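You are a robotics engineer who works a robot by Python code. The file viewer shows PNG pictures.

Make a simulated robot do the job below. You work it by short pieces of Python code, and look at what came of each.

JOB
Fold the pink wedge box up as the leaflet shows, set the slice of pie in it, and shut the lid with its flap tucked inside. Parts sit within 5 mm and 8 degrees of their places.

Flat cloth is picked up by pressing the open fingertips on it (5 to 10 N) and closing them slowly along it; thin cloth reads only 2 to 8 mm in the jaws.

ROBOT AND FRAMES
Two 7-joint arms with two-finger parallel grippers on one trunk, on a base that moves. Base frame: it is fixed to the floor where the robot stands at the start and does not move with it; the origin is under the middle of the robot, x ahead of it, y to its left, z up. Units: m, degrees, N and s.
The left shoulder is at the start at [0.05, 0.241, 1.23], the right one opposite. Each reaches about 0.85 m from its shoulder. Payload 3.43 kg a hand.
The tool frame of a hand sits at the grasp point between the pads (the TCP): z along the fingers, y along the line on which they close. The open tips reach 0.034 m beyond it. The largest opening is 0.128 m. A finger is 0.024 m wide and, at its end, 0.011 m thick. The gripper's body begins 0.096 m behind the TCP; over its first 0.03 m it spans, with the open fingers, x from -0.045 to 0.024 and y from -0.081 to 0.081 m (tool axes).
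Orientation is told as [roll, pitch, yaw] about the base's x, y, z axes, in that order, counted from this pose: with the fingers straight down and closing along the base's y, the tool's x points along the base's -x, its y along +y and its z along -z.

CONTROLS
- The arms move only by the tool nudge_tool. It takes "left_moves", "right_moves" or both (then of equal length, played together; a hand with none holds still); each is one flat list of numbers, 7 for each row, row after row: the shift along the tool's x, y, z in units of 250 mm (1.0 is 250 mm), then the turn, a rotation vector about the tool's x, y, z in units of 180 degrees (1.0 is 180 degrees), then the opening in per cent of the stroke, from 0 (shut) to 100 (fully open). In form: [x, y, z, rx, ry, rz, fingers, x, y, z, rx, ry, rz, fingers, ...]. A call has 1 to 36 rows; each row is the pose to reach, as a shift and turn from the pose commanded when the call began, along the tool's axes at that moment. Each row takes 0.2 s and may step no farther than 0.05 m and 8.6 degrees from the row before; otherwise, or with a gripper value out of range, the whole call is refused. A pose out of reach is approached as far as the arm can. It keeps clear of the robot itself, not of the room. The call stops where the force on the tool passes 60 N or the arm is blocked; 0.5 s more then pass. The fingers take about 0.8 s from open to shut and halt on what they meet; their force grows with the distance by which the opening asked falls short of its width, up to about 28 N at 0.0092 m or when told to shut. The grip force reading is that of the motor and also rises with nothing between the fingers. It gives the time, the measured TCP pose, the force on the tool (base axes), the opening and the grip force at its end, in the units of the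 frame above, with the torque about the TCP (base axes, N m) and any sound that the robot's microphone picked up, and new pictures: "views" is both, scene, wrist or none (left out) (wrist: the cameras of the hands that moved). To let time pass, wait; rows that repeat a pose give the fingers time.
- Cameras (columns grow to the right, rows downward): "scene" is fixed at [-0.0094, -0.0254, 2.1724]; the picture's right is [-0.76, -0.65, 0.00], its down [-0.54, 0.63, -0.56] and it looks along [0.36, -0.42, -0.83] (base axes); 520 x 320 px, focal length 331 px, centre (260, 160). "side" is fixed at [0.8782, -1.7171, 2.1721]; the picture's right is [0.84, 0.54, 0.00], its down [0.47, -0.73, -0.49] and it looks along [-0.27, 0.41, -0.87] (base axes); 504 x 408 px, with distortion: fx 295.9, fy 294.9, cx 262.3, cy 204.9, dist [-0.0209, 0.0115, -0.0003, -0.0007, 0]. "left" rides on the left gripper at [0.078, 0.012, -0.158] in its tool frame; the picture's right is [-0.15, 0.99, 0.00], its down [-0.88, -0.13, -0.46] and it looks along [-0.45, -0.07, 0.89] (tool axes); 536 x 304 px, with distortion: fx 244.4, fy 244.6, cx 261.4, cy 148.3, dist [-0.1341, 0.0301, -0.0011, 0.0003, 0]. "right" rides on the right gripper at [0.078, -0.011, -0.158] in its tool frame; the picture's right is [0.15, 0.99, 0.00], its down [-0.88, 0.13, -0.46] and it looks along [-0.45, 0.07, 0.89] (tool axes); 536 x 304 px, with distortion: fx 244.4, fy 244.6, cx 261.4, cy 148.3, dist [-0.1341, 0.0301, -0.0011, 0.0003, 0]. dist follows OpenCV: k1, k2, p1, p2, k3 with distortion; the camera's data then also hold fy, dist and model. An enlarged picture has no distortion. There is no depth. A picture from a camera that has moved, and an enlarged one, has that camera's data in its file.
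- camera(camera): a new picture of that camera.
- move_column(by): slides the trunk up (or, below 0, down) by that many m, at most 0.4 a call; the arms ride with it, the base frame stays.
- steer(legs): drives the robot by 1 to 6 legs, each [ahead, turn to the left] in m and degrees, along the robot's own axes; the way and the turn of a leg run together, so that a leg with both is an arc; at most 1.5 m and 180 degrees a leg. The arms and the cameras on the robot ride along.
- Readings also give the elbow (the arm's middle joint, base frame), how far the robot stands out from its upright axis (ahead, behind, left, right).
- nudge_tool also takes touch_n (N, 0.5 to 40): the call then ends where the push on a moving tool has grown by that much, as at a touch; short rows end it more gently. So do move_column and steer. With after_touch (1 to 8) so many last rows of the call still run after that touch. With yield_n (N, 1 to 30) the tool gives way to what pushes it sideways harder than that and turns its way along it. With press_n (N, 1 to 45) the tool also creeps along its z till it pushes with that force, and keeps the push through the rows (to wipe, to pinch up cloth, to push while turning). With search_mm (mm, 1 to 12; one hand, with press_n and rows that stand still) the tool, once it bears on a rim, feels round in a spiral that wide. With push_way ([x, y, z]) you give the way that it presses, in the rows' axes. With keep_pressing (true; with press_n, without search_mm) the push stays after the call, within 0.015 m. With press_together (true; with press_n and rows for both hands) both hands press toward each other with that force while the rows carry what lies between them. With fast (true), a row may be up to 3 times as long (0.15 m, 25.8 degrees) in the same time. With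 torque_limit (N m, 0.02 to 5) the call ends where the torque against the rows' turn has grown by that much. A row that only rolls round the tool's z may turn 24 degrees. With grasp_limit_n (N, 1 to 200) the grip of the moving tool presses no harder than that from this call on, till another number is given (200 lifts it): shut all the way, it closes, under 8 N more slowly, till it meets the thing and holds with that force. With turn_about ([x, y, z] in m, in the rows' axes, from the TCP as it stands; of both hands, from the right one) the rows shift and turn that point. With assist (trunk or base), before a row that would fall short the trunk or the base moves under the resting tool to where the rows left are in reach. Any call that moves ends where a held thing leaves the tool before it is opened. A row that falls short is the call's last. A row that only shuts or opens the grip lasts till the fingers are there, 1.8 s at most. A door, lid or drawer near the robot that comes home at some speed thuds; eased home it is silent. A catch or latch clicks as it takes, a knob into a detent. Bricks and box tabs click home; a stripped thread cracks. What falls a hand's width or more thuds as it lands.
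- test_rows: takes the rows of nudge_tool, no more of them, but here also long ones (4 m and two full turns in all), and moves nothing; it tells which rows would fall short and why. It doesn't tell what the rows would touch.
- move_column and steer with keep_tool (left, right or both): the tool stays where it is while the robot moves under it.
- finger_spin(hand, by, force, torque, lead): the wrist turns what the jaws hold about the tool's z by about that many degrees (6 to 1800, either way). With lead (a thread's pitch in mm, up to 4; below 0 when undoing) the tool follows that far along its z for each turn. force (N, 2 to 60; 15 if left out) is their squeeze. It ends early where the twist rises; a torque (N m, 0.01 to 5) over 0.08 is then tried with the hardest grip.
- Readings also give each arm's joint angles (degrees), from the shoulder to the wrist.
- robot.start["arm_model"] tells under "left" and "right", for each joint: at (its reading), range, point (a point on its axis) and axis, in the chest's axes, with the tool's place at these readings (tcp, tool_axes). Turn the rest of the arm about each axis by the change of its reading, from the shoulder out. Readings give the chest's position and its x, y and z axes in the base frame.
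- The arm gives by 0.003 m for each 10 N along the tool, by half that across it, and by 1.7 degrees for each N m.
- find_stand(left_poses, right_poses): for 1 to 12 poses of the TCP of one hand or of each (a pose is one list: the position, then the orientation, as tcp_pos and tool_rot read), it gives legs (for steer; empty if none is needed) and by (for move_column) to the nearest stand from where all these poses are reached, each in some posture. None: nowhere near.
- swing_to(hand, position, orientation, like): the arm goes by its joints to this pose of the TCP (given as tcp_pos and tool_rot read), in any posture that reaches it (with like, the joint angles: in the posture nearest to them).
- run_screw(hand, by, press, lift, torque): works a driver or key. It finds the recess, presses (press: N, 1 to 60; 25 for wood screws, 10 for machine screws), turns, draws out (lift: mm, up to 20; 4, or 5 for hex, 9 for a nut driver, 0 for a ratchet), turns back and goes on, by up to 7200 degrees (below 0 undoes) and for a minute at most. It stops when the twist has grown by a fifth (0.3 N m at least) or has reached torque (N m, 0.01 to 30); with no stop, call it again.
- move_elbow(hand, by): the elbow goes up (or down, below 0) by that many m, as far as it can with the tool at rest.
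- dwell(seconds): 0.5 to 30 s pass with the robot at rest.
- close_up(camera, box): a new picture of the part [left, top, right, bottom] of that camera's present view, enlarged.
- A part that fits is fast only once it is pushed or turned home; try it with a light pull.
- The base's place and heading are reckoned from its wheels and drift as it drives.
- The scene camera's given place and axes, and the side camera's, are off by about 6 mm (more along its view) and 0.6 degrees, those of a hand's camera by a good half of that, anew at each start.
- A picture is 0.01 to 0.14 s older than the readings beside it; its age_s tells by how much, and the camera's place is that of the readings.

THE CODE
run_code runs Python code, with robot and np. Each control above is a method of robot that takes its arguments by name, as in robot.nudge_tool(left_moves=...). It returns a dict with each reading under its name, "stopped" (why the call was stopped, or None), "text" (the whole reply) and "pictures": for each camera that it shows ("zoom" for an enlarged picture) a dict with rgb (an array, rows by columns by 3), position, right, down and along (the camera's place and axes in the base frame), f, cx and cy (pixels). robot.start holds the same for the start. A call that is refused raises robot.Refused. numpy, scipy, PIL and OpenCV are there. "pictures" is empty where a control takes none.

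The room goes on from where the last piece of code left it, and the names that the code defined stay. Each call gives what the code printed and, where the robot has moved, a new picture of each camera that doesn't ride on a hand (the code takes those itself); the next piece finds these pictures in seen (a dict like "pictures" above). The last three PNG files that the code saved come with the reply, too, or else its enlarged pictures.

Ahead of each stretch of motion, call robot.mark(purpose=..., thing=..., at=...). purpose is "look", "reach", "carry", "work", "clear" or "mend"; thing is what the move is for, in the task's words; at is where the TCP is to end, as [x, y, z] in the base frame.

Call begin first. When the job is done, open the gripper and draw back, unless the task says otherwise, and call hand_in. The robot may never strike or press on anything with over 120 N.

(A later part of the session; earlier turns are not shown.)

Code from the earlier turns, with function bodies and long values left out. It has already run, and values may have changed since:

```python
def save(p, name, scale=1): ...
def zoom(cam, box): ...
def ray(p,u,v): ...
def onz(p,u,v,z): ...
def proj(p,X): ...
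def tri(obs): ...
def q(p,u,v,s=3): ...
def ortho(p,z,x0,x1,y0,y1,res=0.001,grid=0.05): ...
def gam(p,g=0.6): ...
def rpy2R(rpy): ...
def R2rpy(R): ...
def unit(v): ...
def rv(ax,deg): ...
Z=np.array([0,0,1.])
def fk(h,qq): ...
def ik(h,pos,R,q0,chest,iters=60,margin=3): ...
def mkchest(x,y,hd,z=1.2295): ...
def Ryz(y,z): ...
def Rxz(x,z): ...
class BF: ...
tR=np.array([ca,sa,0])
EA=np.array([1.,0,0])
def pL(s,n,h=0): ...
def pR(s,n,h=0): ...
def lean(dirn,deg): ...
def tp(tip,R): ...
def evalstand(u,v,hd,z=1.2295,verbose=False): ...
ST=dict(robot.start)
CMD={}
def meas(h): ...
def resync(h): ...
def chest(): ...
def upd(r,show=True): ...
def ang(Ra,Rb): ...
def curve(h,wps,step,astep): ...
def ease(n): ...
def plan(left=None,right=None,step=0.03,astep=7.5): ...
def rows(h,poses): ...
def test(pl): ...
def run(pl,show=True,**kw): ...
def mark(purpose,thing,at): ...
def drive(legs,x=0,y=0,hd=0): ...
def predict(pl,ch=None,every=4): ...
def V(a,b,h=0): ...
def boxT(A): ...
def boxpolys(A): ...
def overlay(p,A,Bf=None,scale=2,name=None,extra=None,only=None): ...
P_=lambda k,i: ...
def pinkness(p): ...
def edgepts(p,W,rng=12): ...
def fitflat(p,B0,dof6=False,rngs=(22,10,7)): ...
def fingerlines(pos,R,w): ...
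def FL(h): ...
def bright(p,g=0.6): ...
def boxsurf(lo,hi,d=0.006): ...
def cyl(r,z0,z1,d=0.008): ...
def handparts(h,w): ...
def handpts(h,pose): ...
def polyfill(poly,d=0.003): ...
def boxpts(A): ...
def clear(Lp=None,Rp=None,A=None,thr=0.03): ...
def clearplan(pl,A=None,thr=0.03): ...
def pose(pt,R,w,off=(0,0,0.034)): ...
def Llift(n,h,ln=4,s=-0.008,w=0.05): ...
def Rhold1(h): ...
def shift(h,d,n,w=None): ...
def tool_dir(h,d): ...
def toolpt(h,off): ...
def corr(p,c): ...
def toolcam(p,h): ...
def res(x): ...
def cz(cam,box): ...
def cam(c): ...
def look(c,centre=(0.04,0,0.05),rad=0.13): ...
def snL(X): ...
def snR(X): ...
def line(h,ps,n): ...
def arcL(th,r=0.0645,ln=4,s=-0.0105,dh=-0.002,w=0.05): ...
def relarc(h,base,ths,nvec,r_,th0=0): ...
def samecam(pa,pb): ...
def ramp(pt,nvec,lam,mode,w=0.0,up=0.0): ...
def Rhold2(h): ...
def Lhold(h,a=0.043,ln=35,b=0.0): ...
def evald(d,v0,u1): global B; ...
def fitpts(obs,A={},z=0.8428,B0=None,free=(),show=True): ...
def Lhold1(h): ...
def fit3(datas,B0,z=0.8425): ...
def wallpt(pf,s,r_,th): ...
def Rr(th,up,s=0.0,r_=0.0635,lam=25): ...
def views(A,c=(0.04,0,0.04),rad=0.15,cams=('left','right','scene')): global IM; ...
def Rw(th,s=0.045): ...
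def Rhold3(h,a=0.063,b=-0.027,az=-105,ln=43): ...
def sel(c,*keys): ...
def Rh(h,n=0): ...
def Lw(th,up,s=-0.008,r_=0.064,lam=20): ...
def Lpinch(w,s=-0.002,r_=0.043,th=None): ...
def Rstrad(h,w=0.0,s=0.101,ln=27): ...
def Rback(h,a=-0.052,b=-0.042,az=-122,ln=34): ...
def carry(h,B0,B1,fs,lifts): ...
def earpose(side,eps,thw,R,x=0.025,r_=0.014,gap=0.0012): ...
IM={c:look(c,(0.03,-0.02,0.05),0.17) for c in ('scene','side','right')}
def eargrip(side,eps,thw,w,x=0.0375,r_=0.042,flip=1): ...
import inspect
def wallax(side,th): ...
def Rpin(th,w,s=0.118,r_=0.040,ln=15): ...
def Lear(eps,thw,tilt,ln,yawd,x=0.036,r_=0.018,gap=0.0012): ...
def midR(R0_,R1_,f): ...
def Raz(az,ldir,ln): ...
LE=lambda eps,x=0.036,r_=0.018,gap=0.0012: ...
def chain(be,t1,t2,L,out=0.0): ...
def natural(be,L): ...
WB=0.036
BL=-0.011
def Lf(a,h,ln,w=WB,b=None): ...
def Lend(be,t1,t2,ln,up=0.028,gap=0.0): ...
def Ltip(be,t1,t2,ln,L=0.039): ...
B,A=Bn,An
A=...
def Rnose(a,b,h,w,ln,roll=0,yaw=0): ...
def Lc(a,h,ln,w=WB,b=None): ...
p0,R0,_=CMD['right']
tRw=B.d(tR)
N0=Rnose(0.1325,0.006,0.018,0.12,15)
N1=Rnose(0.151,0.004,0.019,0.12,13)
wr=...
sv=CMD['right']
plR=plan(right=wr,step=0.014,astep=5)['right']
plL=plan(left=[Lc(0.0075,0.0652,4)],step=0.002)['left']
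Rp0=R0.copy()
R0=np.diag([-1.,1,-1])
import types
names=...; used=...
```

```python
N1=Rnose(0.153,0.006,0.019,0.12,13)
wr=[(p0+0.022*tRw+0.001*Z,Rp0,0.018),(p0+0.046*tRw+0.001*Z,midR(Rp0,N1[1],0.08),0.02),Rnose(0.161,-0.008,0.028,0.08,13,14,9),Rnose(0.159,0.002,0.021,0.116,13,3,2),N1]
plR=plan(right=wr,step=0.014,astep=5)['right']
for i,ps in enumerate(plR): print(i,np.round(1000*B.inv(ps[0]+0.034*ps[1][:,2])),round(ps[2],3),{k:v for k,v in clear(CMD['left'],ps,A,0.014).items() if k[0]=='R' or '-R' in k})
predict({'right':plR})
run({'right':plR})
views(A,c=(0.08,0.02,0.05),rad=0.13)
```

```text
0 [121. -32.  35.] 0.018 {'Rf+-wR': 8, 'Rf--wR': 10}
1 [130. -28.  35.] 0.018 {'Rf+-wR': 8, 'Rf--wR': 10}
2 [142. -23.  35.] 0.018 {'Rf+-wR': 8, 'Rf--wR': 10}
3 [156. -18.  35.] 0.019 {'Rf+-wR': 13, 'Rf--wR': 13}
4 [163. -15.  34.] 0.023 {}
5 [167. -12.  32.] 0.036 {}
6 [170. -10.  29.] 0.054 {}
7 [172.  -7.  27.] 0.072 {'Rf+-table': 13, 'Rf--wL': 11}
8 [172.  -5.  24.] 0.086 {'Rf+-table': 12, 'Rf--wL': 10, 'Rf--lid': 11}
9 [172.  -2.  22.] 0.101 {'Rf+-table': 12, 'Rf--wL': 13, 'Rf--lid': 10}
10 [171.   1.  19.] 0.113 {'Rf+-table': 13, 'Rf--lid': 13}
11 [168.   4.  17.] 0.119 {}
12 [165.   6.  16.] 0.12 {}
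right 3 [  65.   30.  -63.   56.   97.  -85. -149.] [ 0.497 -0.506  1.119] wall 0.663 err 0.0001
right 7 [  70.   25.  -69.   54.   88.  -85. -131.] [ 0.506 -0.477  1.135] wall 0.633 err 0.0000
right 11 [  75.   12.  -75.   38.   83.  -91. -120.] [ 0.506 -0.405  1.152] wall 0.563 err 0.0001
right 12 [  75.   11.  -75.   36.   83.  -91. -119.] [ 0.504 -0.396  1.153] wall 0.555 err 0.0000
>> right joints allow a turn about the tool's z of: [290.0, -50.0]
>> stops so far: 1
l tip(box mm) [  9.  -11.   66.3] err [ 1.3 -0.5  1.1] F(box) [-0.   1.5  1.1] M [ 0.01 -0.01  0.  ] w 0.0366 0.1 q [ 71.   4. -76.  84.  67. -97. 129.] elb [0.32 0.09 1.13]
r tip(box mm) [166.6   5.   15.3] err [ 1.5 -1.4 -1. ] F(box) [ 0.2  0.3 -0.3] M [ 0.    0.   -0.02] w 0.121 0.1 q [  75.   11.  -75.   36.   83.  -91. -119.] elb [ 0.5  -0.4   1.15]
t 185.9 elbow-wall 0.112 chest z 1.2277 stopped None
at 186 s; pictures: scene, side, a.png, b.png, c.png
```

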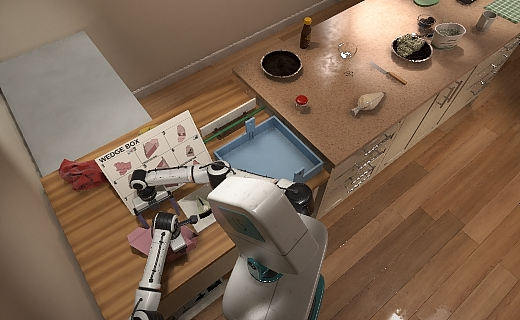

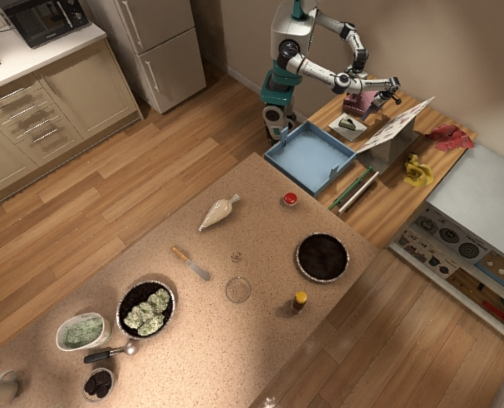

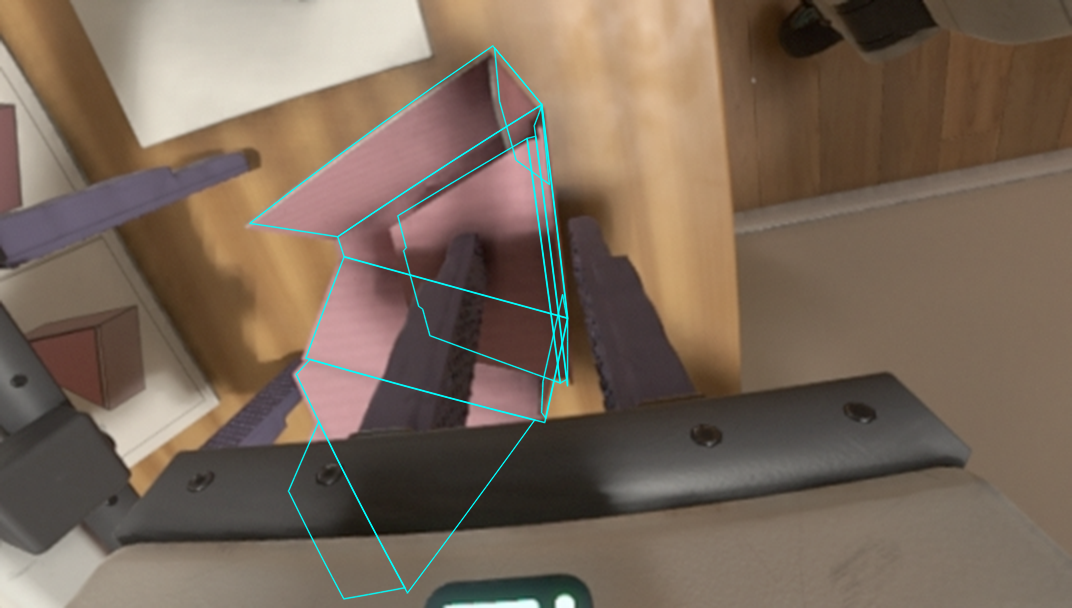

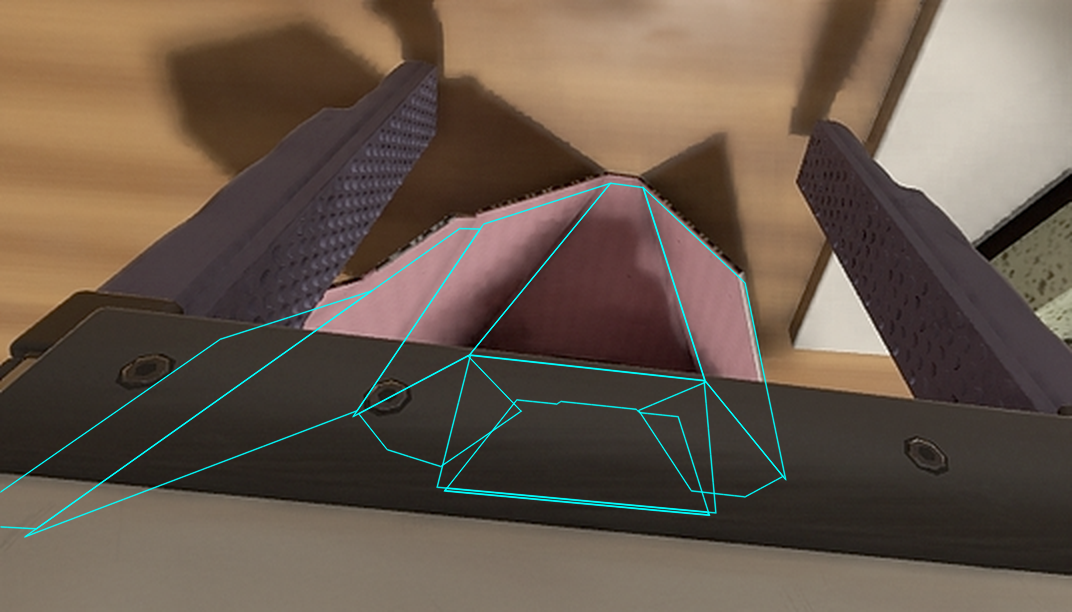

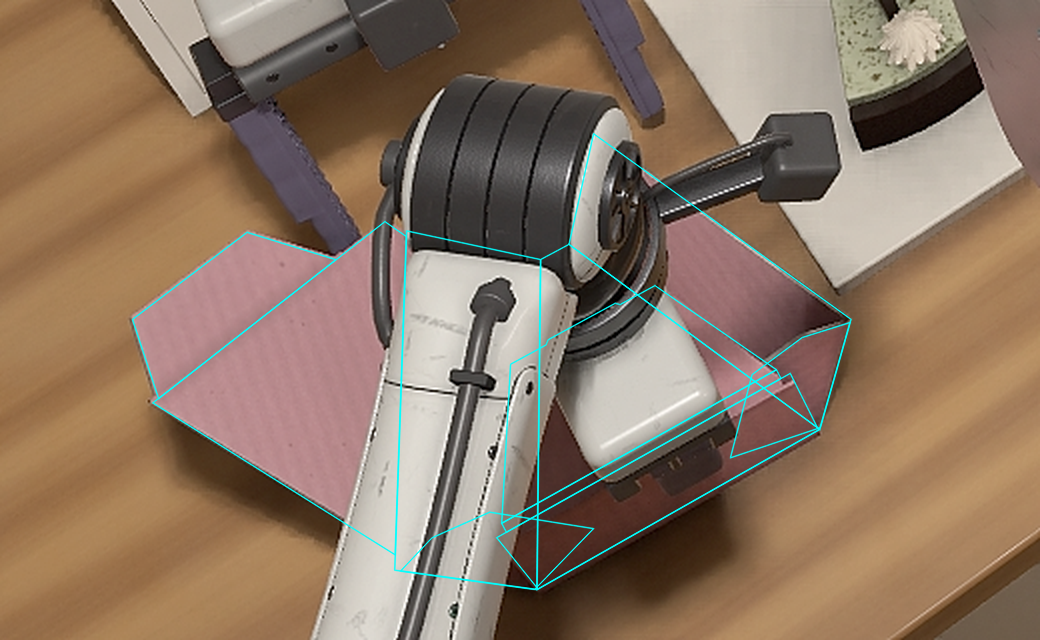

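```python
r_=IM['right']; T=boxT(A)
def bp(k,i,A_=None):
    T_=boxT(A_ or A); return T_[k][0]@P_(k,i)+T_[k][1]
for uv,k,i in (((608,176),'base',3),((642,179),'base',2),((453,218),'lid',2),((741,277),'wR',2)):
    X=bp(k,i); print(k,np.round(1000*(B.inv(onz(*q(r_,*uv,2),B.p(X)[2]))-X),1))
DA=0.002
ws=[Rnose(0.140+DA,0.007,0.019,0.12,14),Rnose(0.1325+DA,0.007,0.019,0.12,15),Rnose(0.1305+DA,0.006,0.028,0.102,15),Rnose(0.128+DA,0.004,0.035,0.086,15),Rnose(0.123+DA,0.002,0.040,0.060,15)]
pl={'right':line('right',ws[0],2)['right']+[ws[1]]}
sv=CMD['right']; CMD['right']=ws[1]; pl['right']+=plan(right=ws[2:],step=0.0035)['right']; CMD['right']=sv
for i,ps in enumerate(pl['right']):
    th=47.4
    while th<95 and min([v for k,v in clear(None,ps,dict(A,wL=th),0.01).items() if k in('Rf--lid','Rf--wL','Rf--flap')]+[9])<2: th+=2
    print(i,np.round(1000*B.inv(ps[0]+ps[1]@V(-0.012,0,0.034))),round(ps[2],3),th)
```

```text
base [3.3 1.2 0. ]
base [4. 1. 0.]
lid [ 3.9  1.7 -0. ]
wR [ 2.3  1.8 -0. ]
0 [147.   6.  19.] 0.12 47.4
1 [142.   7.  19.] 0.12 47.4
2 [135.   7.  19.] 0.12 47.4
3 [134.   7.  20.] 0.118 47.4
4 [134.   7.  23.] 0.113 49.4
5 [133.   6.  26.] 0.106 51.4
6 [132.   6.  29.] 0.1 55.4
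7 [131.   5.  32.] 0.093 57.4
8 [130.   4.  35.] 0.085 61.4
9 [128.   3.  38.] 0.075 65.4
10 [126.   2.  39.] 0.065 69.4
11 [125.   2.  40.] 0.06 73.4
at 186 s; pictures: none, as the robot has not moved
```

```python
mark('work','both side walls of the box',ws[-1][0])
run(pl)
A.update(wL=73,wR=68)
views(A,c=(0.06,0.01,0.05),rad=0.13)
```

```text
>> right joints allow a turn about the tool's z of: [280.0, -60.0]
>> stops so far: 1
l tip(box mm) [  8.6 -11.1  66.4] err [ 1.  -0.5  1.2] F(box) [-0.9 -0.5  0.7] M [-0.01 -0.03 -0.04] w 0.0365 0.1 q [ 71.   4. -76.  84.  67. -97. 129.] elb [0.32 0.09 1.13]
r tip(box mm) [137.8   1.   36.8] err [ 0.8 -1.2 -0. ] F(box) [2.8 0.7 0.7] M [ 0.02 -0.02  0.01] w 0.0604 0.8 q [  74.   15.  -74.   48.   84.  -94. -111.] elb [ 0.51 -0.42  1.15]
t 188.6 elbow-wall 0.112 chest z 1.2277 stopped None
at 189 s; pictures: scene, side, a.png, b.png, c.png
```

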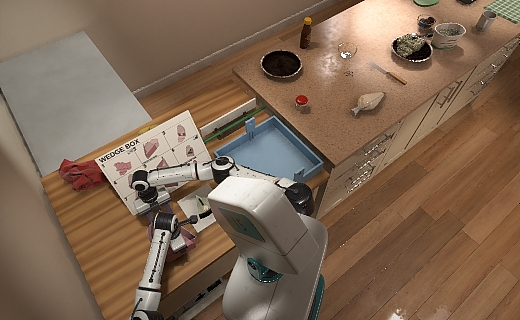

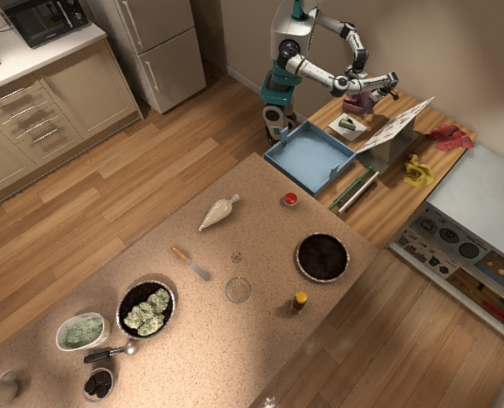

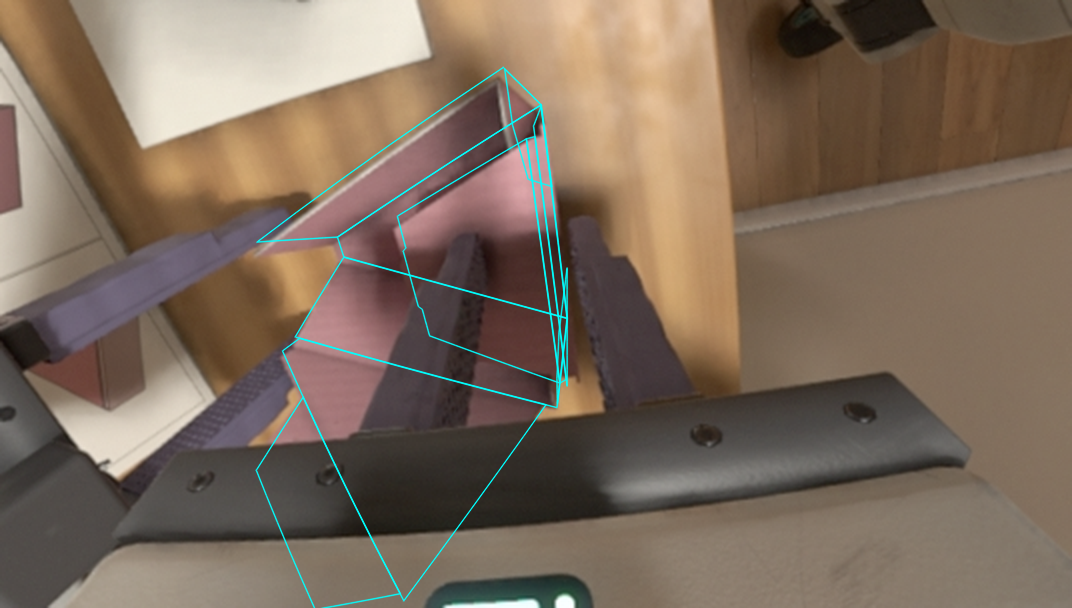

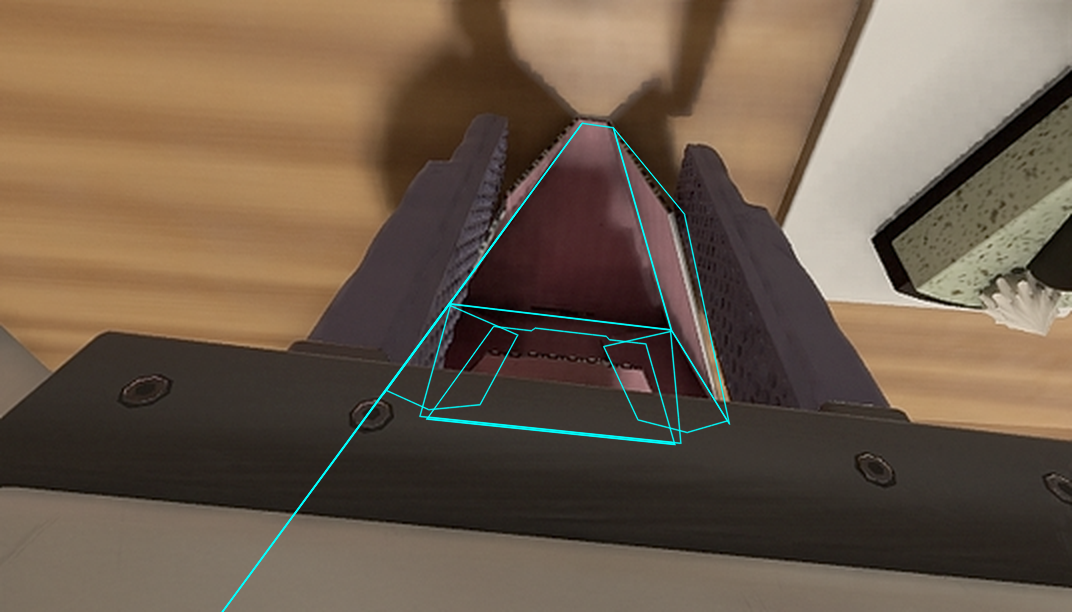

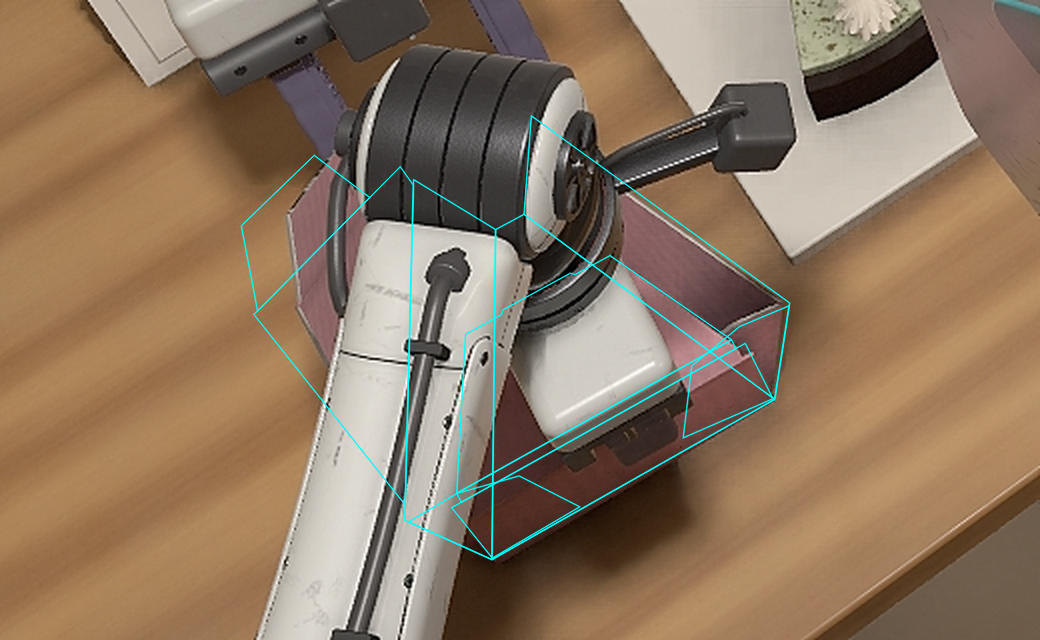

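```python
ZA=look('left',(0.008,0.06,0.055),0.04); save(bright(ZA,0.5),'a.png',2)
ZB=look('right',(0.04,0.01,0.035),0.08); save(bright(ZB,0.4),'b.png',2)
ZC=look('side',(0.04,0.01,0.05),0.13); save(bright(ZC,0.55),'c.png',2)
s_=IM['scene']; r_=IM['right']; l_=IM['left']
Bn,An=fitpts([(s_,(289,213),2,'flap',P_('flap',3)),(s_,(298,306),2,'lid',P_('lid',3)),(s_,(781,304),2,'wR',P_('wR',1)),(s_,(745,344),2,'back',P_('back',2)),(s_,(775,402),2,'base',P_('base',1)),(s_,(496,560),2,'base',P_('base',0)),
  (r_,(671,212),2,'wR',P_('wR',2)),(r_,(579,119),2,'base',P_('base',3)),(r_,(610,122),2,'base',P_('base',2)),(r_,(642,366),2,'in',P_('in',6)),(r_,(487,352),2,'in',P_('in',1)),
  (l_,(254,256),2,'wR',P_('wR',2)),(l_,(291,347),2,'wL',P_('wL',2)),(l_,(393,230),2,'in',P_('in',6))],A,z=0.8425,free=('wL','wR','lid','back','in'))
```

```text
O [ 0.516  -0.1401  0.8425] u,v 0.5338 -0.0316 yaw -16.70 {'wL': np.float64(68.2), 'wR': np.float64(71.1), 'lid': np.float64(17.6), 'back': np.float64(87.4), 'in': np.float64(40.0)} res mm [ 0.3  0.8 -0.3 -0.6 -0.6 -0.5  0.2  0.7 -1.7 -3.3 -2.6 -1.  -0.5  0.4 -0.7 -0.  -0.4  0.7  0.9  0.9 -0.6 -0.6  2.1 -2.3  2.4 -0.8 -0.9 -2.1]
at 189 s; pictures: a.png, b.png, c.png
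```

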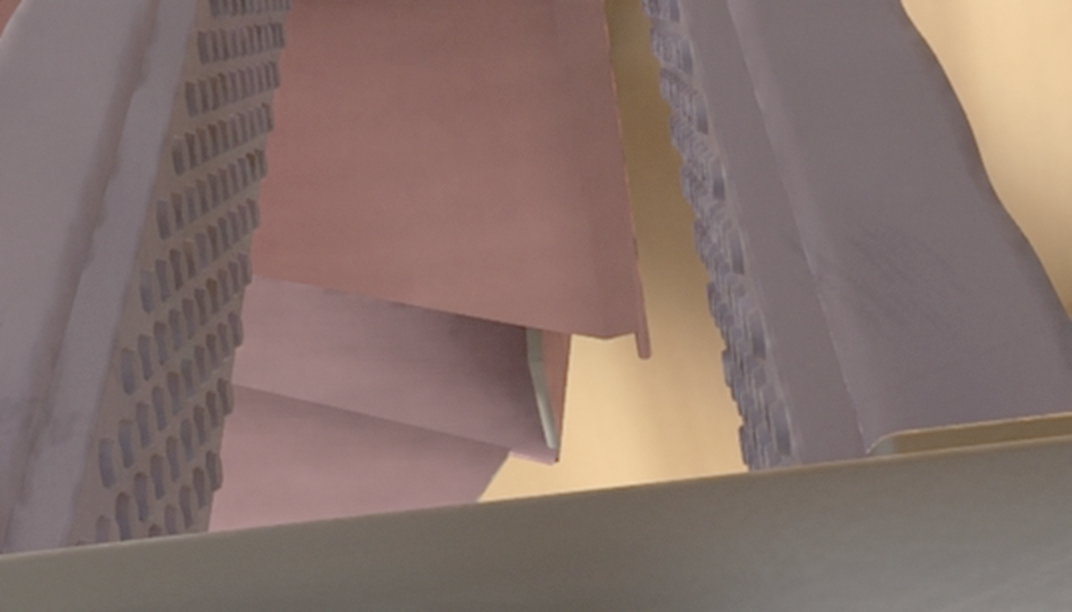

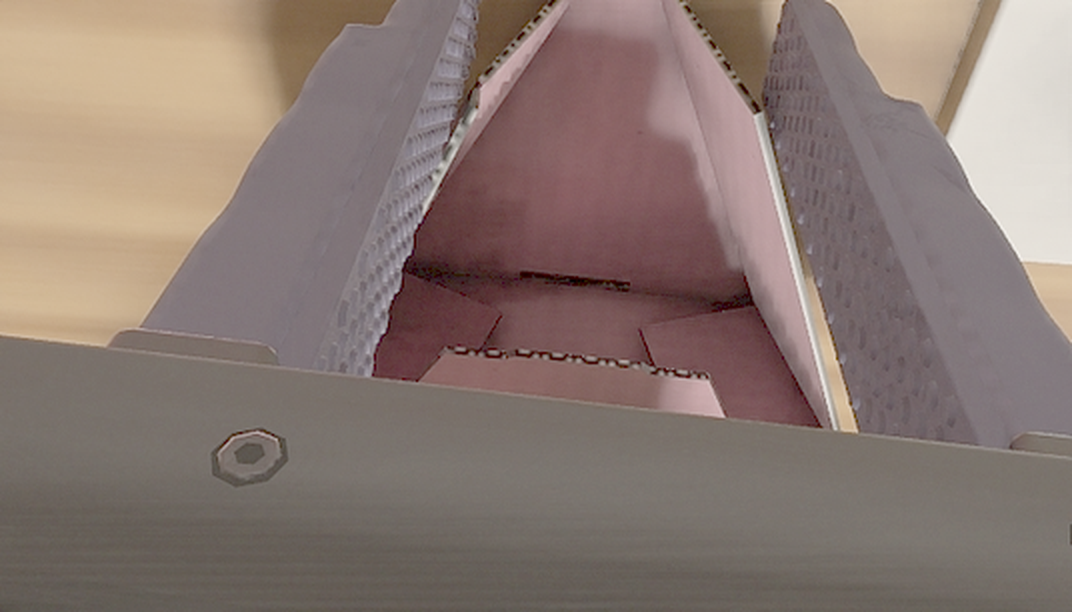

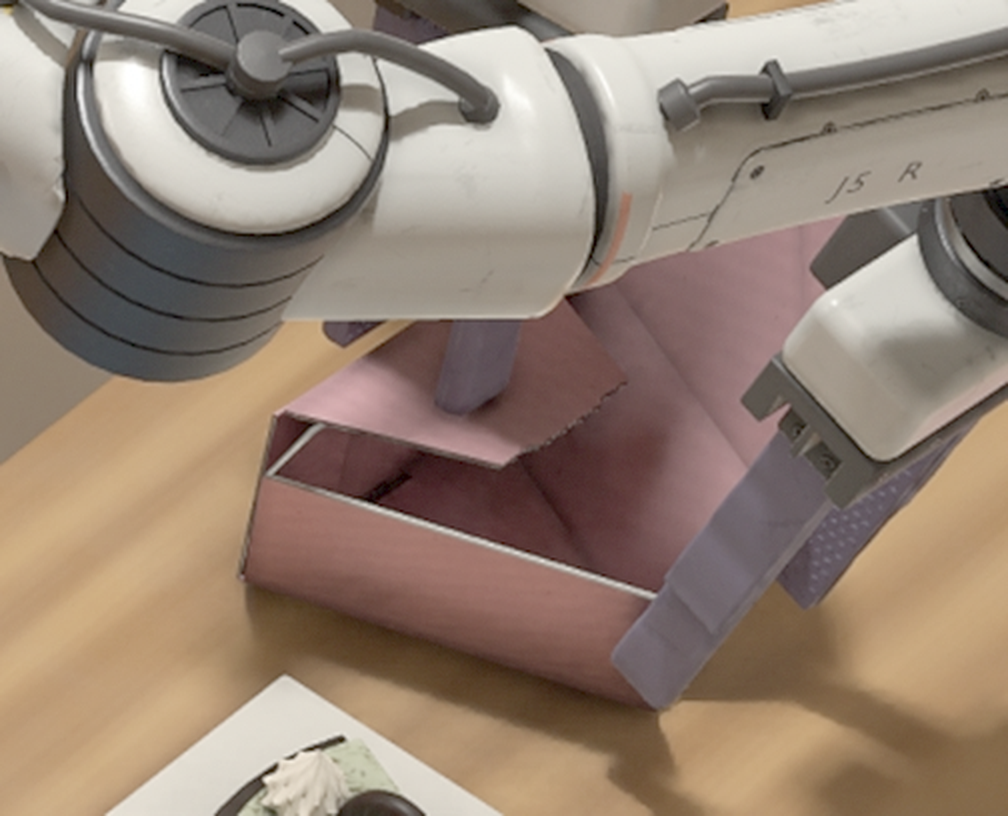

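```python
tg=Rnose(0.118,0.003,0.041,0.029,15)
run(plan(right=[Rnose(0.1215,0.0025,0.041,0.044,15),tg],step=0.0015))
B,A=Bn,An; A.update(wL=89,wR=89,lid=0,eL=111,eR=111)
views(A,c=(0.06,0.0,0.04),rad=0.11,cams=('left','right','side'))
```

```text
>> right joints allow a turn about the tool's z of: [280.0, -60.0]
>> stops so far: 1
>> stopped in row 7 (right hand): the held thing left the tool; the commanded pose is now the measured one
l tip(box mm) [  8.7 -10.7  66.5] err [ 1.2 -0.2  1.3] F(box) [-1.8  0.4  1.9] M [0.01 0.   0.02] w 0.0365 0.1 q [ 71.   4. -76.  84.  67. -97. 130.] elb [0.32 0.09 1.13]
r tip(box mm) [130.8   2.6  37.9] err [0. 0. 0.] F(box) [ 1.9 -0.4  0.4] M [ 0.03 -0.01  0.  ] w 0.0291 0.4 q [  74.   15.  -73.   50.   84.  -95. -109.] elb [ 0.51 -0.42  1.15]
t 190.9 elbow-wall 0.112 chest z 1.2277 stopped stopped in row 7 (right hand): the held thing left the tool; the commanded pose is now the measured one
at 191 s; pictures: scene, side, a.png, b.png, c.png
```

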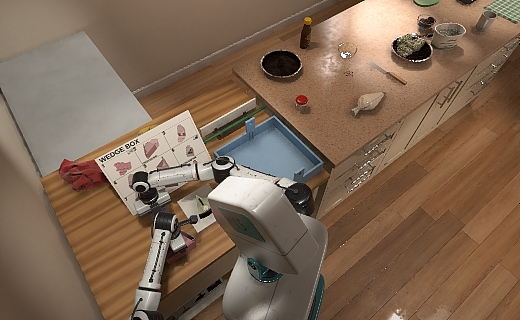

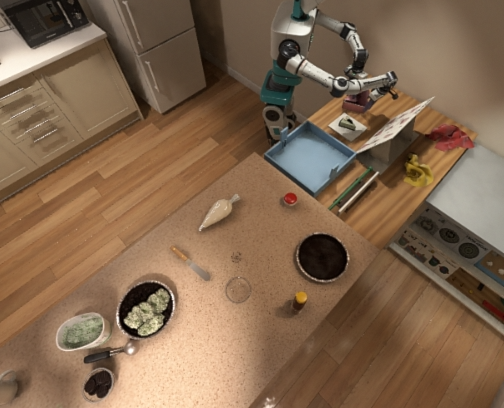

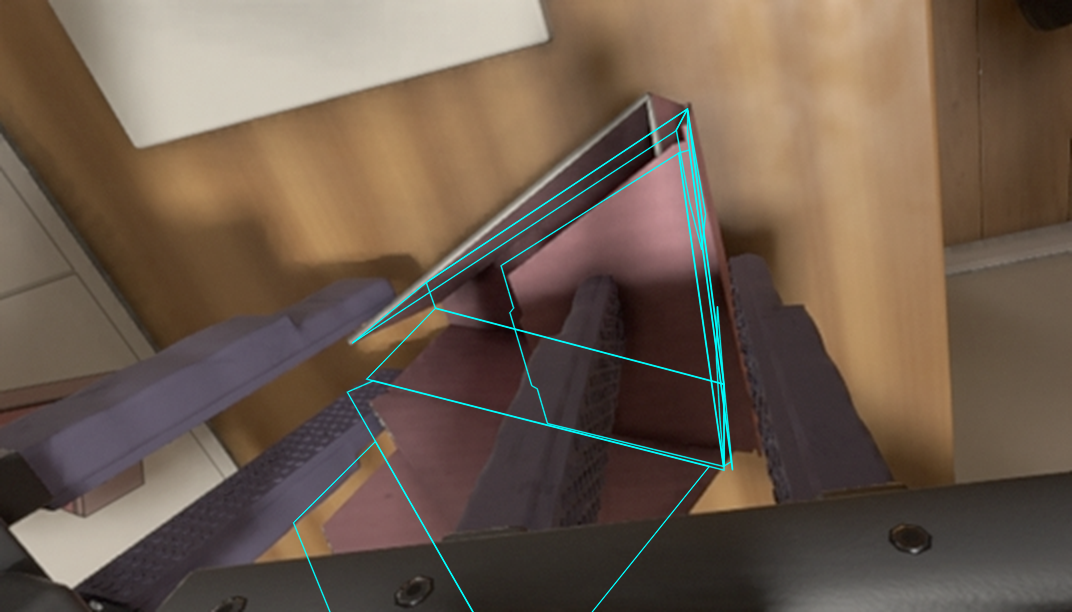

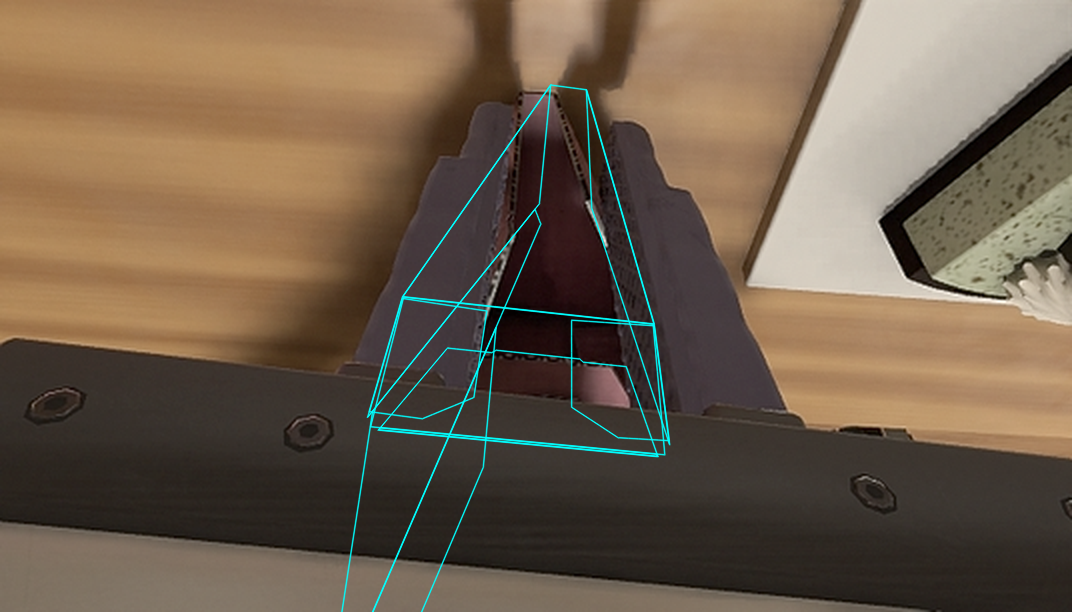

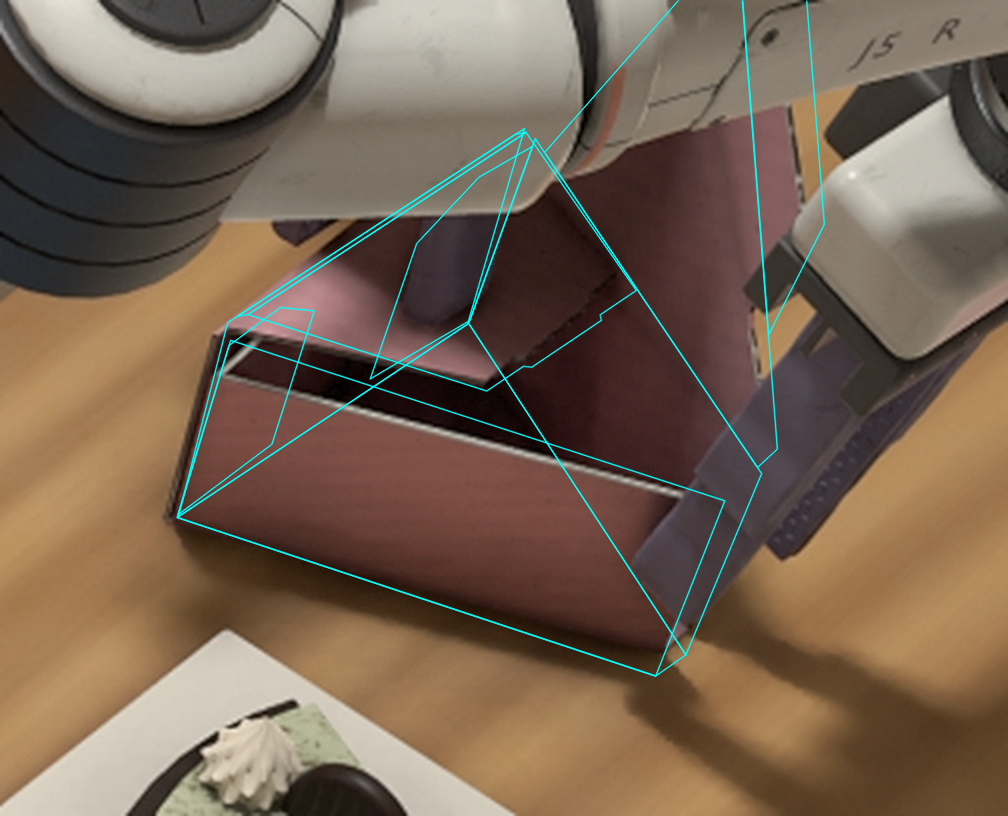

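```python
d_=IM['side']; r_=IM['right']; l_=IM['left']
s_=look('scene',(0.03,0,0.05),0.12); save(bright(s_,0.7),'c.png',2)
Bn,An=fitpts([(d_,(221,373),2,'wR',P_('wR',1)),(d_,(216,334),2,'back',P_('back',2)),(d_,(170,520),2,'base',P_('base',1)),(d_,(664,651),2,'base',P_('base',2)),(d_,(486,381),2,'in',P_('in',6)),
  (r_,(589,202),2,'wR',P_('wR',2)),(r_,(520,92),2,'base',P_('base',3)),(r_,(555,93),2,'base',P_('base',2)),
  (l_,(350,341),2,'wR',P_('wR',2)),(l_,(648,96),2,'wR',P_('wR',1)),(l_,(508,277),2,'in',P_('in',6)),(l_,(757,455),2,'back',P_('back',1)),(l_,(325,527),2,'flap',P_('flap',2)),(l_,(370,397),2,'lid',P_('lid',2))],A,z=0.8425,free=('wL','wR','lid','back','in'))
ZA=look('left',(0.008,0.06,0.055),0.04); save(bright(ZA,0.5),'a.png',2)
ZB=look('right',(0.09,0.005,0.035),0.07); save(bright(ZB,0.4),'b.png',2)
p_,R_=meas('right'); w_=ST['right_width']
for sg in (1,-1): print(np.round(1000*Bn.inv(p_+R_@V(-0.012,sg*w_/2,0.034)),1))
p_,R_=meas('left'); w_=ST['left_width']
for sg in (1,-1): print([np.round(1000*Bn.inv(p_+R_@V(sx*0.012,sg*w_/2,0.034)),1) for sx in (1,-1)])
```

```text
O [ 0.5112 -0.1417  0.8425] u,v 0.5293 -0.0341 yaw -11.12 {'wL': np.float64(95.3), 'wR': np.float64(79.9), 'lid': np.float64(-7.5), 'back': np.float64(86.8), 'in': np.float64(40.1)} res mm [-0.3  0.4  2.2 -1.5  1.7  1.5  0.7  0.2  0.8 -0.5 -0.2  0.5  1.1  1.   1.4  1.3  1.   1.2 -0.5 -1.3  0.5 -1.2  1.1  2.  -0.6  0.1 -0.1 -0.1]
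[119.9 -22.4  41. ]
[123.3   6.5  40.9]
[array([ -9.2, -19.1,  65.2]), array([-6.5,  4.7, 65.3])]
[array([ 27. , -23.2,  67.7]), array([29.7,  0.7, 67.8])]
at 191 s; pictures: c.png, a.png, b.png
```

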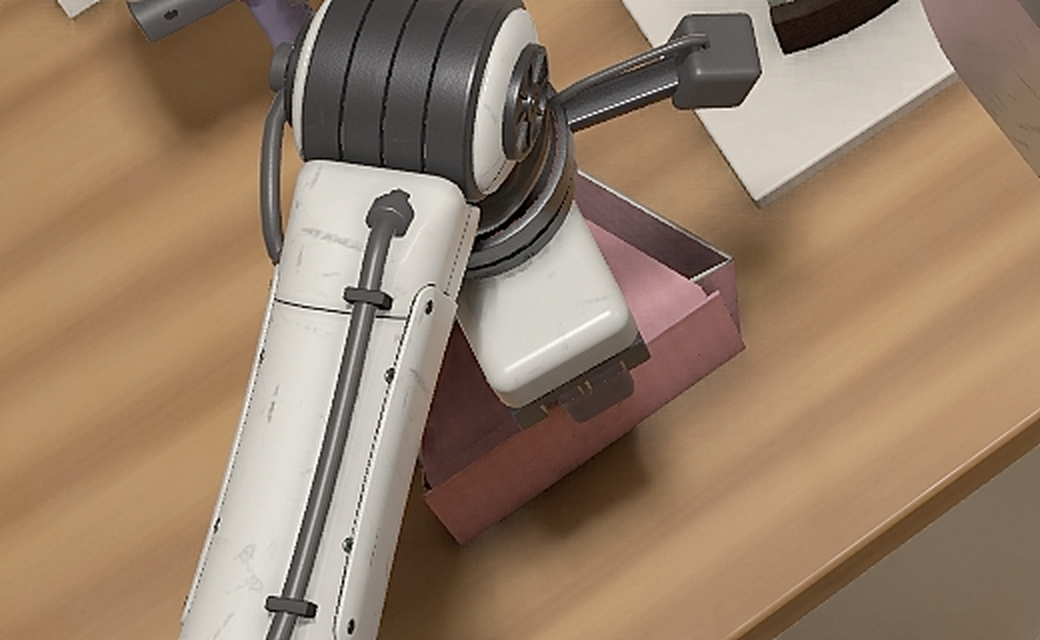

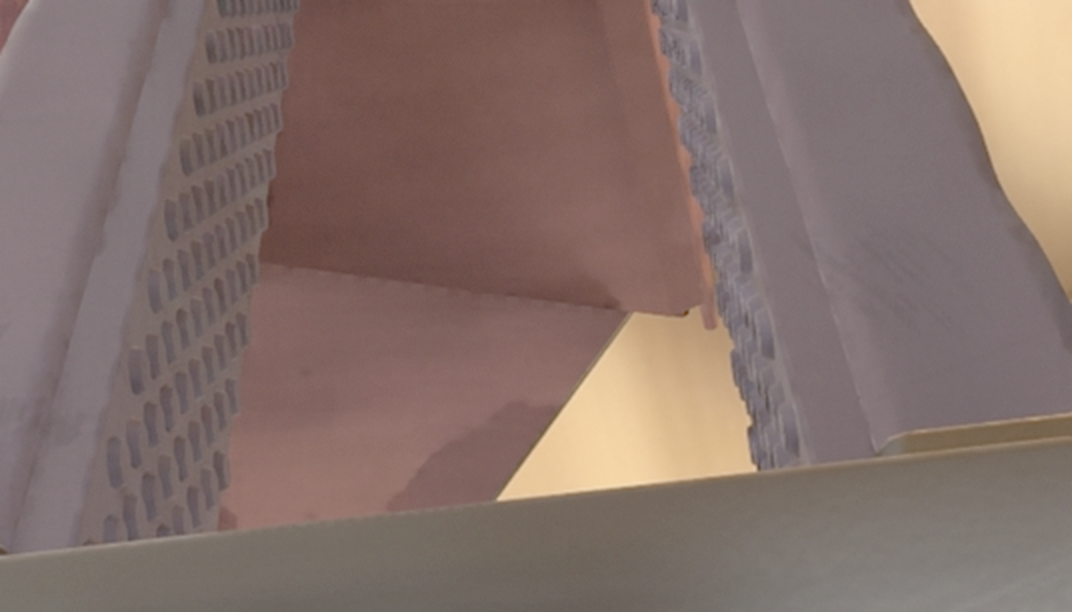

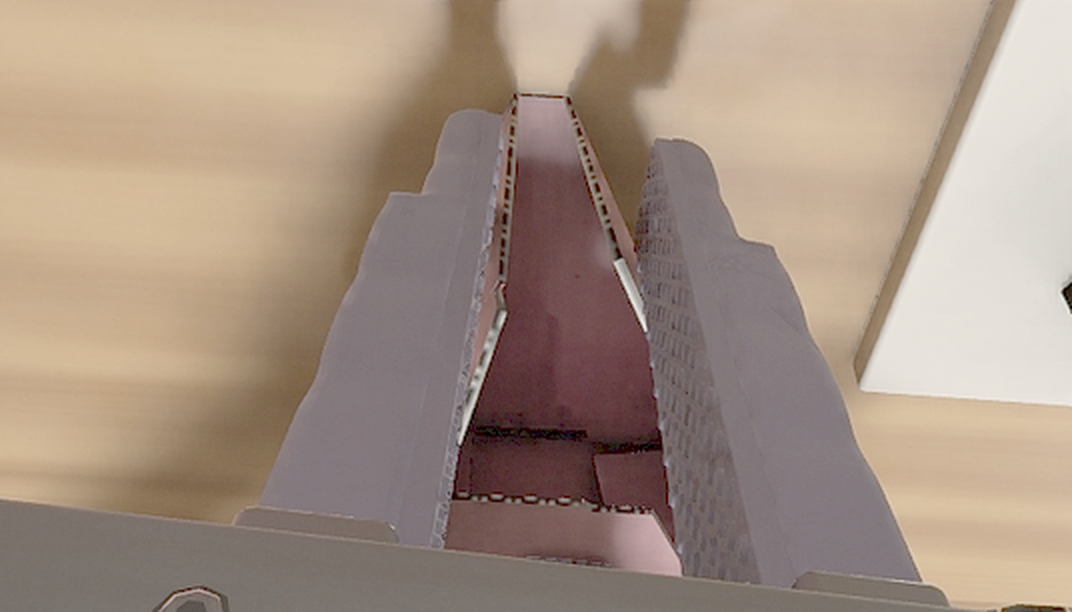

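```python
B,A=Bn,An; A.update(wL=92,lid=-4)
pR_,RR_,_=CMD['right']; yl=-RR_[:,1]
print(np.round(B.R.T@yl,2))
plR=[(pR_+yl*0.0015,RR_,0.026),(pR_+yl*0.003,RR_,0.023)]
BL=-0.010
plL=plan(left=[Lc(0.0115,0.0635,2),Lc(0.0125,0.060,1,0.0335)],step=0.003,astep=2.5)['left']; print(len(plL))
pl={'left':plL,'right':plR+[plR[-1]]*(len(plL)-2)}
clearplan(pl,A,0.02)
mark('work','inner panel of the back wall',plL[-1][0])
run(pl)
A.update(wR=87,top=58,back=88,**{'in':52})
views(A,c=(0.06,0.0,0.04),rad=0.10,cams=('left','right','side'))
```

```text
[ 0.11  0.99 -0.  ]
6
{'Lf+-eR': (11, 4), 'Lf+-back': (1, 4), 'Lf+-top': (1, 4), 'Lf+-in': (4, 4), 'Lf--in': (1, 0), 'Rf+-wR': (0, 0), 'Rf--wR': (18, 0), 'Rf--wL': (1, 0), 'Rf--lid': (3, 0)}
>> left joints allow a turn about the tool's z of: [300.0, -40.0]
>> right joints allow a turn about the tool's z of: [280.0, -60.0]
>> stops so far: 1
l tip(box mm) [ 13.5 -11.2  63.2] err [ 0.9 -1.4  3.2] F(box) [-1.3 -0.1  6.9] M [-0.07  0.11 -0.05] w 0.0342 1.0 q [ 71.   1. -76.  79.  68. -99. 133.] elb [0.33 0.08 1.13]
r tip(box mm) [133.6  -7.3  37. ] err [-0.1 -1.  -0.9] F(box) [1.1 0.8 0.1] M [ 0.01 -0.1  -0.04] w 0.023 0.9 q [  74.   15.  -73.   49.   84.  -94. -110.] elb [ 0.51 -0.42  1.15]
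t 192.6 elbow-wall 0.128 chest z 1.2278 stopped None
at 193 s; pictures: scene, side, a.png, b.png, c.png
```

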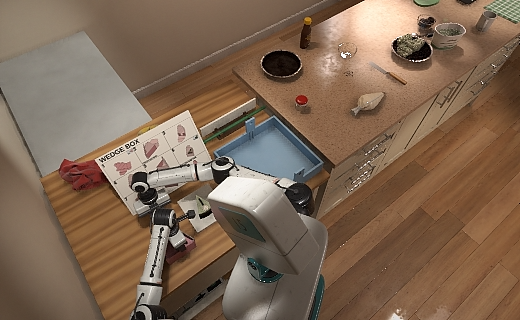

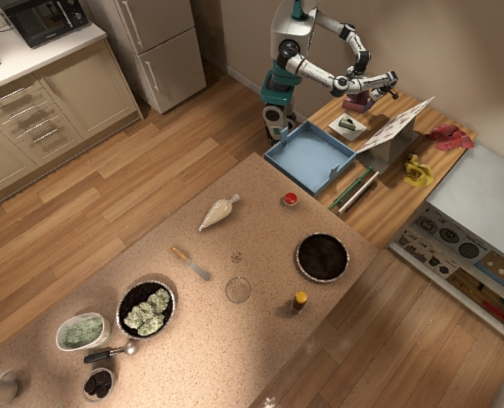

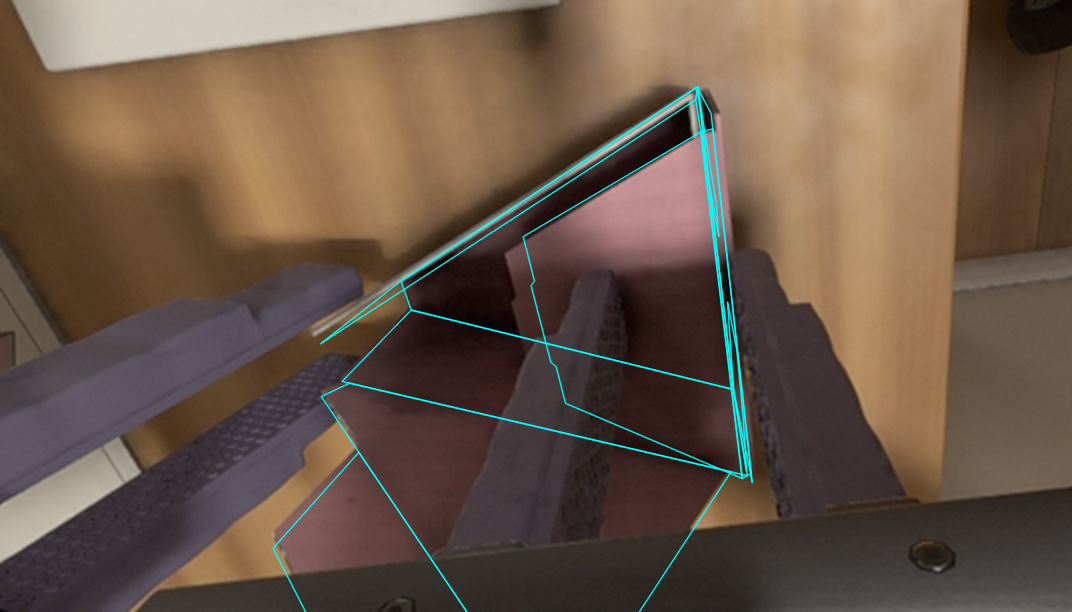

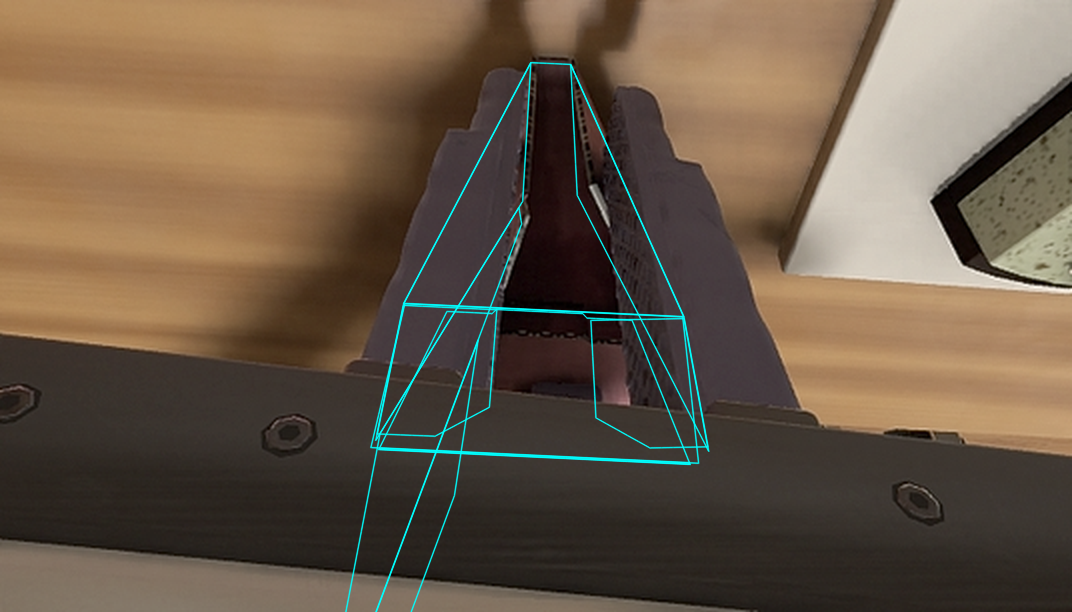

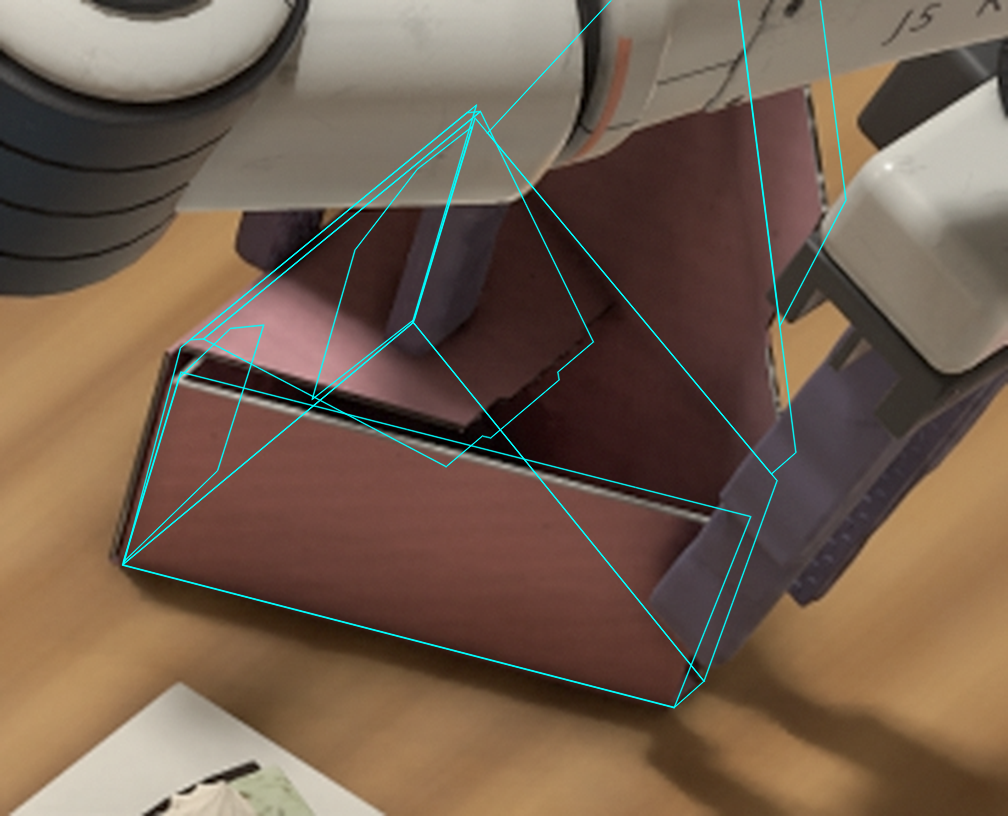

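```python
ZA=look('left',(0.005,-0.015,0.062),0.03); save(bright(ZA,0.5),'a.png',2)
ZB=look('left',(0.012,0.055,0.06),0.035); save(bright(ZB,0.45),'b.png',2)
ZC=look('left',(0.004,-0.06,0.06),0.02); save(bright(ZC,0.5),'c.png',2)
```

```text
at 193 s; pictures: a.png, b.png, c.png
```

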